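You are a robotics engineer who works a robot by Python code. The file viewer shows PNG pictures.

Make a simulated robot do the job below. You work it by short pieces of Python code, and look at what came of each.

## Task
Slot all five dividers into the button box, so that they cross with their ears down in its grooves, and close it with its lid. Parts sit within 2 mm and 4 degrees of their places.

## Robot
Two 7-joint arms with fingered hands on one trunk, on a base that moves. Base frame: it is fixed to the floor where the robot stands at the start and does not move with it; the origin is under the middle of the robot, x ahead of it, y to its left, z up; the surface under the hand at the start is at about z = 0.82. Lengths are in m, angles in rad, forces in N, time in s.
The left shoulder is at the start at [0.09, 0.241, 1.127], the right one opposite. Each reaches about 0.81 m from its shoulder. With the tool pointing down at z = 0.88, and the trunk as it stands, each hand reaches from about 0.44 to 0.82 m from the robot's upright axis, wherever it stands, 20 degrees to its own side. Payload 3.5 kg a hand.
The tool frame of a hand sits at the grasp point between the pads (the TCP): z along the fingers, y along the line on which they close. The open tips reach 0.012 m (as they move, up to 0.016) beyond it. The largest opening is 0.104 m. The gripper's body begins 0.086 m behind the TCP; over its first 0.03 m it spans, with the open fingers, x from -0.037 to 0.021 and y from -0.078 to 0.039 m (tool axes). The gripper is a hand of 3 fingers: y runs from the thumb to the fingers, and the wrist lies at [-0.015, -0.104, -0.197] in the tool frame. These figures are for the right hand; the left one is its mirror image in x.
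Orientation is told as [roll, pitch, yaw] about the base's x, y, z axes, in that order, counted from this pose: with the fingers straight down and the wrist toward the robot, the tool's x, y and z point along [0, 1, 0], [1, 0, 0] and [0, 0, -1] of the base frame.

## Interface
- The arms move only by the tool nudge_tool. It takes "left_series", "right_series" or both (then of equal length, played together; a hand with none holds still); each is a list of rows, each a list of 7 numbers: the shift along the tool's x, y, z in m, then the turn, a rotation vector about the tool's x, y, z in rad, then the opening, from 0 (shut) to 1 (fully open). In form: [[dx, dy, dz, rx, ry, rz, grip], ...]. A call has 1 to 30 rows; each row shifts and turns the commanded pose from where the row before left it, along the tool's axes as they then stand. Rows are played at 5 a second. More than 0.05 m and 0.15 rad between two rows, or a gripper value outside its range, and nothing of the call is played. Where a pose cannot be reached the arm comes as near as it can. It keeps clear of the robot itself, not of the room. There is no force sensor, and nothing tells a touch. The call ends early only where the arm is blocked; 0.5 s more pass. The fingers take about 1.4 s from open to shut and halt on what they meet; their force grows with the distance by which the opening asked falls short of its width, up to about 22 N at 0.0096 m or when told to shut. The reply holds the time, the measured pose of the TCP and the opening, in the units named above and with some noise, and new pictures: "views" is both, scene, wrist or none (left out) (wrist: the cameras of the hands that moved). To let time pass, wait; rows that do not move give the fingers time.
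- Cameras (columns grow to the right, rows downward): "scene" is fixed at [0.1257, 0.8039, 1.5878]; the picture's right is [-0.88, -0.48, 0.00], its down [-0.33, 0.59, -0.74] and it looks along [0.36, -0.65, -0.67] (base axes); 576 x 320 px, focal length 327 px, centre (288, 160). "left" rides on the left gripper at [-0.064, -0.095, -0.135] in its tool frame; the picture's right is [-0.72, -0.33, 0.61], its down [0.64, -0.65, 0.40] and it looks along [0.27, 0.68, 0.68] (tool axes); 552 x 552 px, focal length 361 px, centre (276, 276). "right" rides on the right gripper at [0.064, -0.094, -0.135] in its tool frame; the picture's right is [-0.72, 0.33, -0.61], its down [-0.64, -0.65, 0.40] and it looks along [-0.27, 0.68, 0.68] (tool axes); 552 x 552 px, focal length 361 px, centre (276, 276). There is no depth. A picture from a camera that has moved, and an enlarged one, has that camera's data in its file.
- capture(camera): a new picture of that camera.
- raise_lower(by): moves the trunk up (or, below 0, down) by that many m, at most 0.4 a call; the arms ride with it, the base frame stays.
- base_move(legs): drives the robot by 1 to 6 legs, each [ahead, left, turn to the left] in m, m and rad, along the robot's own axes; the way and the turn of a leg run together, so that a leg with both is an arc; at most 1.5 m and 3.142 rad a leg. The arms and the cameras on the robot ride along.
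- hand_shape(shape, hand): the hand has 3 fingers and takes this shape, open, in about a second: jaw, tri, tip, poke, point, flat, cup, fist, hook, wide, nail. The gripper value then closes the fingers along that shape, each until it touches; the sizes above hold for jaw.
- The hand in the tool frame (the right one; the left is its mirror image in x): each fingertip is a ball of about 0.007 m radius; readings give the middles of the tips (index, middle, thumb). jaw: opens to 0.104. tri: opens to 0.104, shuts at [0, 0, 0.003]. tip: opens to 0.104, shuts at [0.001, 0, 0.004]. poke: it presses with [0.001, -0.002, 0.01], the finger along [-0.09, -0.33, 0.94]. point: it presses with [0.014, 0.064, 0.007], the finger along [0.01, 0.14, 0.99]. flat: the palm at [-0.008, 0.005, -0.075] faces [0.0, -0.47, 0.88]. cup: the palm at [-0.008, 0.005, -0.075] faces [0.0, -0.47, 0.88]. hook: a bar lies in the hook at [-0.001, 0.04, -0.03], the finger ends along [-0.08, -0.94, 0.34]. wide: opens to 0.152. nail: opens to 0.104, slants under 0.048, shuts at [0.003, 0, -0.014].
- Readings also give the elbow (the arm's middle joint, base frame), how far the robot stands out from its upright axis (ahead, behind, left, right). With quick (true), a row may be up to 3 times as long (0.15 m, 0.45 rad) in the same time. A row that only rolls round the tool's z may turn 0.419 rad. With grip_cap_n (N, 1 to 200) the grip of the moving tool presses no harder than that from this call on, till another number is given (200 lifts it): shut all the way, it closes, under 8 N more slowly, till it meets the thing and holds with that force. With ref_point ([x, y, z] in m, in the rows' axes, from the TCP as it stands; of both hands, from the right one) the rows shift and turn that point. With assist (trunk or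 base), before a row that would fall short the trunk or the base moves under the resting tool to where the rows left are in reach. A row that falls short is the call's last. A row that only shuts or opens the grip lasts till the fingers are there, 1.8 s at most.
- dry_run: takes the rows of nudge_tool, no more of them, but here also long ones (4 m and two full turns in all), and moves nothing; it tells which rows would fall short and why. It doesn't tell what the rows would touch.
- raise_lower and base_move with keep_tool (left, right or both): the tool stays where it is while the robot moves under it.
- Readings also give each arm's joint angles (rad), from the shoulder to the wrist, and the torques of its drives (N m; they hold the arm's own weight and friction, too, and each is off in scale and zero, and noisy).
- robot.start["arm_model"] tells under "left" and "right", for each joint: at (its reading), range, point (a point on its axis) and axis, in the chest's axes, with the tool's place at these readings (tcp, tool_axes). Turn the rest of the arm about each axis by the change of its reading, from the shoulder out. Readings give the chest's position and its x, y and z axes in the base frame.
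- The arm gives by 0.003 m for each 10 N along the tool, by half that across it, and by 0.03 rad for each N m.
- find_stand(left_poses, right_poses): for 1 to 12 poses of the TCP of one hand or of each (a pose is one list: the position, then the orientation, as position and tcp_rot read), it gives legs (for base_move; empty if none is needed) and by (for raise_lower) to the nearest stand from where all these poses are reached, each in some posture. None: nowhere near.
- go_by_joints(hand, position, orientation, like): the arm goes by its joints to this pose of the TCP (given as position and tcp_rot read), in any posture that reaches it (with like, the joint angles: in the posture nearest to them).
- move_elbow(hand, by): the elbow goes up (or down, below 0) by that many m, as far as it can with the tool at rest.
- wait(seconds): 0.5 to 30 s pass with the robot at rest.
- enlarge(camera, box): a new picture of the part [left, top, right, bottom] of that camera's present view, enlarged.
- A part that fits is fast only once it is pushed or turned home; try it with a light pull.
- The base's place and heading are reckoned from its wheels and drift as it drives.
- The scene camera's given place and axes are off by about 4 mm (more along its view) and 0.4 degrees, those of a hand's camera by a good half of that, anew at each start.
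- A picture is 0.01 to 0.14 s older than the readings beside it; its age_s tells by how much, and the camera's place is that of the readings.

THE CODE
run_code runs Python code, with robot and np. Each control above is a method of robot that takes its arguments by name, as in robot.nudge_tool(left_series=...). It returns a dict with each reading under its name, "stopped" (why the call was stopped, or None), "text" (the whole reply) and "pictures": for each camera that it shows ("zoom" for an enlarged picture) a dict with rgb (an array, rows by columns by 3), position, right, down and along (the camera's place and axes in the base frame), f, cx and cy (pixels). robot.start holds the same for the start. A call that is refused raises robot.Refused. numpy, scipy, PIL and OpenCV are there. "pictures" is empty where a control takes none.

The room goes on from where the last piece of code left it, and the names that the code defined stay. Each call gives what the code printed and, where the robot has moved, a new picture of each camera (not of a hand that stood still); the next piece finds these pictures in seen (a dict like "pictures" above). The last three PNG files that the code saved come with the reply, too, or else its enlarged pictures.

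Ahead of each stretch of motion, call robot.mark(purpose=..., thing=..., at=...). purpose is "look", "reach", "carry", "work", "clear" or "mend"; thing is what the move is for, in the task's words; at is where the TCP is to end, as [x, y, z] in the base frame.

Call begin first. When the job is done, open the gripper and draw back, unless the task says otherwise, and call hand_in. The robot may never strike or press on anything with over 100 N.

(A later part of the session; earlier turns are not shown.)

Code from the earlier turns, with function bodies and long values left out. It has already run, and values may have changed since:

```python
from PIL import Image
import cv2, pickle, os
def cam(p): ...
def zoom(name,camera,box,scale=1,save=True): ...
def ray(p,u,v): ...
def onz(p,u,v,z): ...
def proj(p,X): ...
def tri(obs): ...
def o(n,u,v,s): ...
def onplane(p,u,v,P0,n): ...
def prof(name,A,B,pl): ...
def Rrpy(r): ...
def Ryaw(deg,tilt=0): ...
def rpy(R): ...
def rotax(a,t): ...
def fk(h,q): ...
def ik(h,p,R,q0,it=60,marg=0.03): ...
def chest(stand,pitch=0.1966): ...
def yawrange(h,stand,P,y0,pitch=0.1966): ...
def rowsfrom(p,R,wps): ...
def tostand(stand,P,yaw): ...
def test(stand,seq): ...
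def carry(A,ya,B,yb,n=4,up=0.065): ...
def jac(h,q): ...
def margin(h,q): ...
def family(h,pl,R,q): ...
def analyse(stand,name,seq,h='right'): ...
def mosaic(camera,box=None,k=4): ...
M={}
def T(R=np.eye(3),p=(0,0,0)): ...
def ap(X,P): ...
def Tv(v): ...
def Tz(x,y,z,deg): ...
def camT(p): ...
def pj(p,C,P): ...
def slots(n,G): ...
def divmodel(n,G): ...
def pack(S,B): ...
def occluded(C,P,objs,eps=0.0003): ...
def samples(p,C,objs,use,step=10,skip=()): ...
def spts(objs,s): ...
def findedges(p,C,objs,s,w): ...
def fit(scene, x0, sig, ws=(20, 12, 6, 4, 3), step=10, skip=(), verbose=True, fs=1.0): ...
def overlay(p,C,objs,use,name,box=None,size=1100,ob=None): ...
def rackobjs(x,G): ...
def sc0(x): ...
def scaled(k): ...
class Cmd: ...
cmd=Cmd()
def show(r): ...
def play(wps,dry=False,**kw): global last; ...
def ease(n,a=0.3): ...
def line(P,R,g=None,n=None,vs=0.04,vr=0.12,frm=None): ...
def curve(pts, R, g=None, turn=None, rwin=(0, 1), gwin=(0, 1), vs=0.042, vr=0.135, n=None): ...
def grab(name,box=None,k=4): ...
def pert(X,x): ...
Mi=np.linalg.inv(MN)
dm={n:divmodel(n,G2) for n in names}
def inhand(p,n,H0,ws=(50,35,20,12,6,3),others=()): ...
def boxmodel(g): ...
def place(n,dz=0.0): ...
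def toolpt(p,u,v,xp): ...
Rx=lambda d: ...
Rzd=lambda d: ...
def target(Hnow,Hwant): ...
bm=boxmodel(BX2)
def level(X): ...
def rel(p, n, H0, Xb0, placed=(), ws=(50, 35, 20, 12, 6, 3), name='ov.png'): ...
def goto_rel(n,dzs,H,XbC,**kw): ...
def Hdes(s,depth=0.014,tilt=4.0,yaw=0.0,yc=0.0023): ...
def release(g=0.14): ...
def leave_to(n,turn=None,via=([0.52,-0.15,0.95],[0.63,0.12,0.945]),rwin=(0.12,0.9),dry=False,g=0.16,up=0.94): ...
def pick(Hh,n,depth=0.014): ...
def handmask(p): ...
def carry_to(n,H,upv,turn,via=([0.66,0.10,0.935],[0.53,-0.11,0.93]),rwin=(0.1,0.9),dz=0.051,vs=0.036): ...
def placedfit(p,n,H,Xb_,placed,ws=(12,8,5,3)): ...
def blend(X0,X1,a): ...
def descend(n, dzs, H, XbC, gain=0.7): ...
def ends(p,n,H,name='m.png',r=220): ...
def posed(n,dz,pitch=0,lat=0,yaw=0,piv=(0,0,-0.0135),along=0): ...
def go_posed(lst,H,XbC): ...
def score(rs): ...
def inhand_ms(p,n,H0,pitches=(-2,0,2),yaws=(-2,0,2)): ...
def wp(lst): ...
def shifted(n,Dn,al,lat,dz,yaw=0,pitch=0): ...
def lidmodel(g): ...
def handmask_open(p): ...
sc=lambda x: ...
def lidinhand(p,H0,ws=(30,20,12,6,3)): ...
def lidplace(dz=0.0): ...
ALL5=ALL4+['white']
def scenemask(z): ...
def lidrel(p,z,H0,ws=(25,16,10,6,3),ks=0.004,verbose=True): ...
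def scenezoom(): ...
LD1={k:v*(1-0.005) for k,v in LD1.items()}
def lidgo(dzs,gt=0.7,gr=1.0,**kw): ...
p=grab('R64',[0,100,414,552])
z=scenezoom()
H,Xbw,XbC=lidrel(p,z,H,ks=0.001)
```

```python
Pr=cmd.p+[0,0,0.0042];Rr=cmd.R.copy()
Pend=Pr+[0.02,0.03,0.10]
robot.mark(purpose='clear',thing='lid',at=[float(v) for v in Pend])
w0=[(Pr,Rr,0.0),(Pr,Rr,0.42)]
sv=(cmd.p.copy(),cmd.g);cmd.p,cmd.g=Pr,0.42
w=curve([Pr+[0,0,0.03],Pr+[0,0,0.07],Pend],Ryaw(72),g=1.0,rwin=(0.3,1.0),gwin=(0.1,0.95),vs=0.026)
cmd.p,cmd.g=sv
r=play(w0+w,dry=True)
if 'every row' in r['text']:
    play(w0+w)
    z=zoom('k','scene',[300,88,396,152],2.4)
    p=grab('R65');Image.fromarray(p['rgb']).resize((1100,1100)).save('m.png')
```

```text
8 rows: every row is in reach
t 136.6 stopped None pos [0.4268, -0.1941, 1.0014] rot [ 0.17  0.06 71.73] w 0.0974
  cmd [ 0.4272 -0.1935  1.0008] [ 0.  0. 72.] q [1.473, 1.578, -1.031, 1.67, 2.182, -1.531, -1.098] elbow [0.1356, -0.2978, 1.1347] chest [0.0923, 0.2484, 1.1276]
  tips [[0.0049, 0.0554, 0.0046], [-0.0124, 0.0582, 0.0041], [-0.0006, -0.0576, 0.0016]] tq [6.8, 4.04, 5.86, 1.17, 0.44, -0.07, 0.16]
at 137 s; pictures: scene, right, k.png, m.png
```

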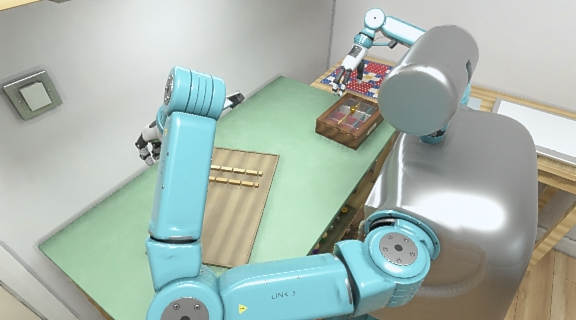

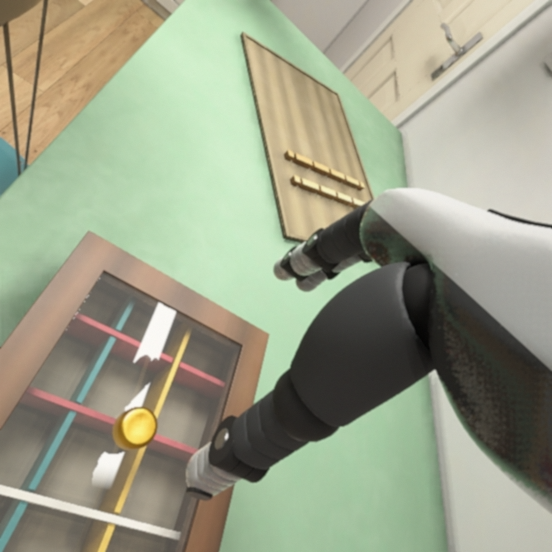

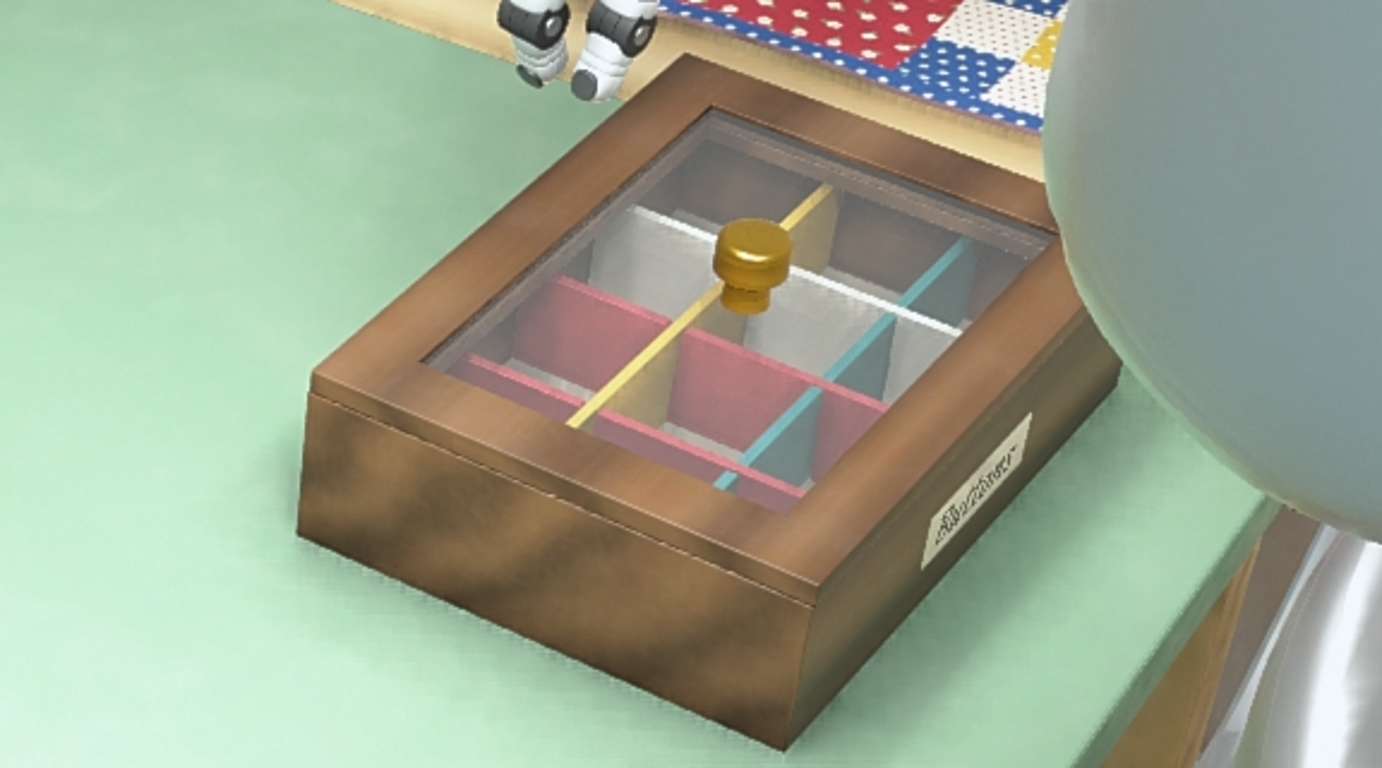

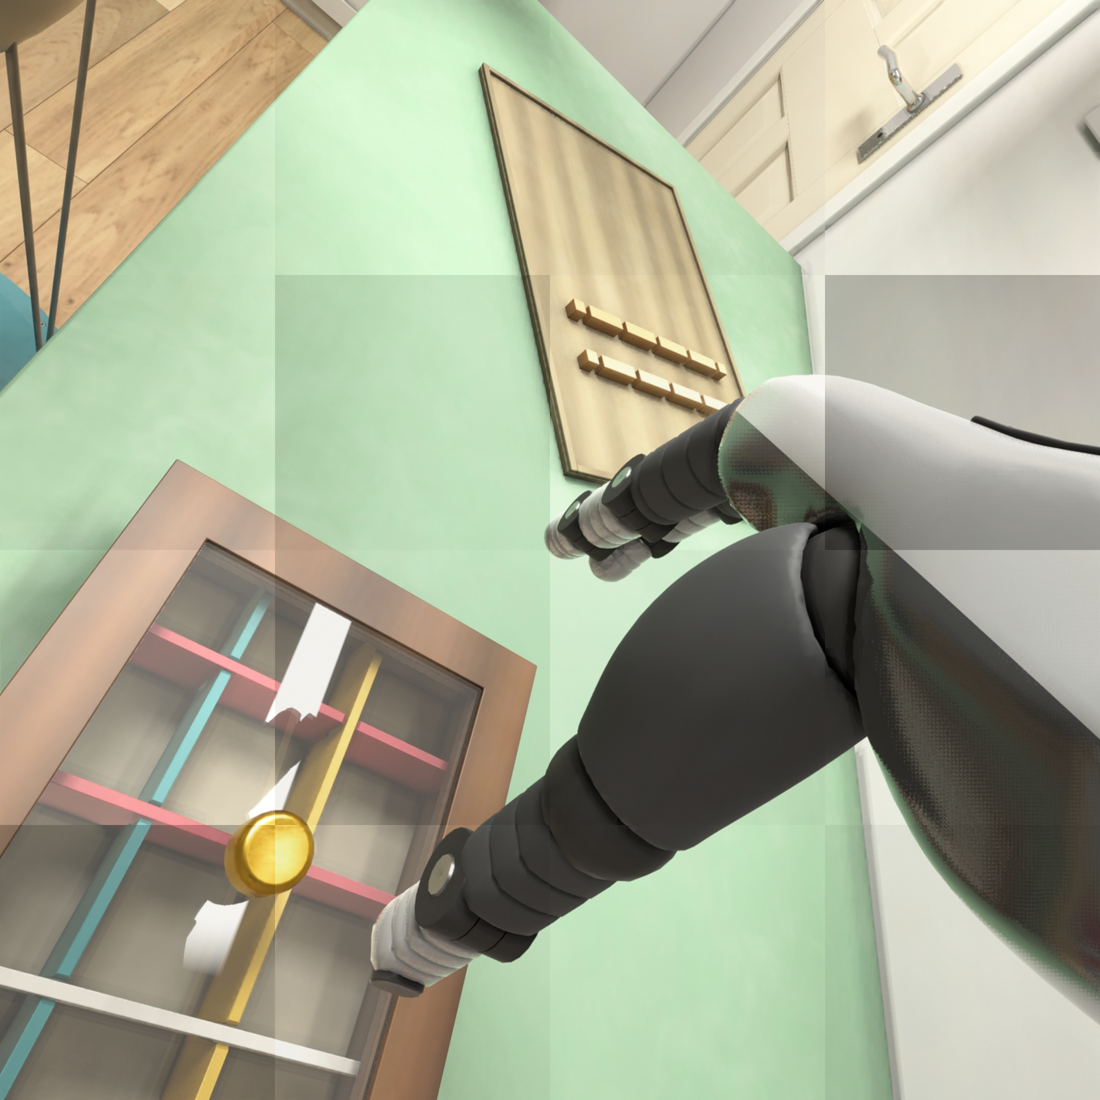

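```python
p=M['R65'];k=4;m=np.zeros(p['rgb'].shape[:2],np.uint8)
cv2.fillPoly(m,[(np.array([(552,200),(400,180),(270,255),(290,370),(210,415),(180,470),(190,505),(280,485),(440,400),(552,530)])*k).astype(np.int32)],1);cv2.circle(m,(540,1710),110,1,-1);p['mask']=m>0
z=scenezoom()
H0=np.linalg.inv(camT(p)@Mi)@Xbw@lidplace()
H,Xbw,XbC=lidrel(p,z,H0,ks=0.001)
C=camT(p);Wl=C@Mi@H;l=lidmodel(LD1);l['B'][:,0,2]=-0.013
def sc(x): return [(p,C,[(dm[n],Xbw@place(n)@Tv(x[6*i:6*i+6])) for i,n in enumerate(ALL5)]+[(l,Wl),(bm,Xbw)],range(5))]
x=fit(sc,[0]*30,[0.001,0.002,0.002,0.03,0.01,0.01]*5,ws=(10,6,3),step=8,skip=('slot','sb','ear','tip','end'))
for i,n in enumerate(ALL5): print(n,(x[6*i:6*i+3]*1000).round(2),np.degrees(x[6*i+3:6*i+6]).round(2))
print('box moved in scene view mm/deg',(lidrel.x[12:15]*1000).round(2),np.degrees(lidrel.x[15:18]).round(2))
overlay(*lidrel.sc[1],'ov2.png',size=1100);
```

```text
n [629, 352] med|r| [0.46, 0.34]
scale -0.001 box [ 0.4103 -0.222   0.8758] [ 0.06 -0.14 -7.57] lid in tool [  7.55 -32.14 117.83] [  0.11  -0.52 -15.3 ]
  err vs seat mm [-0.48  0.33  0.45] deg [-0.09  0.2  -0.03] lip centre [-0.53  0.31  0.45] sd [0.1  0.17 0.28 0.04 0.04 0.16 0.84]
n [501] med|r| [0.29]
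teal [-0.   -0.46 -1.69] [ 0.14  0.04 -0.01]
red1 [-0.   0.6 -0.8] [-0.23 -0.03  0.02]
red2 [ 0.   -0.44 -0.93] [ 0.18 -0.    0.1 ]
yel [ 0.    0.4  -0.22] [-0.05  0.03 -0.07]
white [ 0.    0.23 -0.7 ] [ 0.05 -0.    0.07]
box moved in scene view mm/deg [-0.92  2.59  1.93] [ 0.19 -0.1  -0.01]
at 137 s; pictures: ov2.png
```

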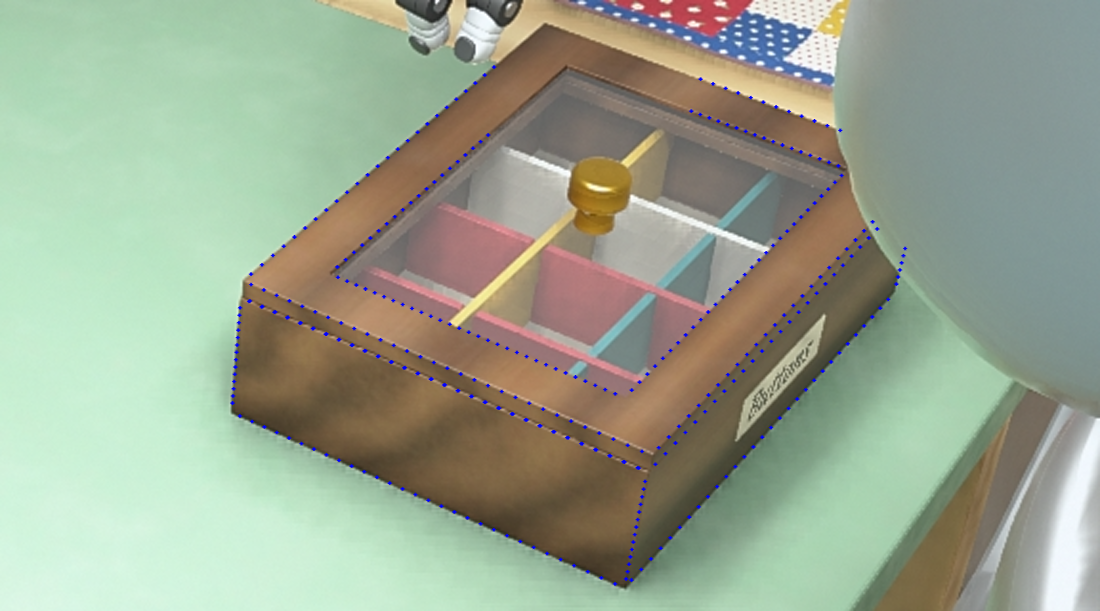

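Request:
hand_in()

```text
Handed in.
```

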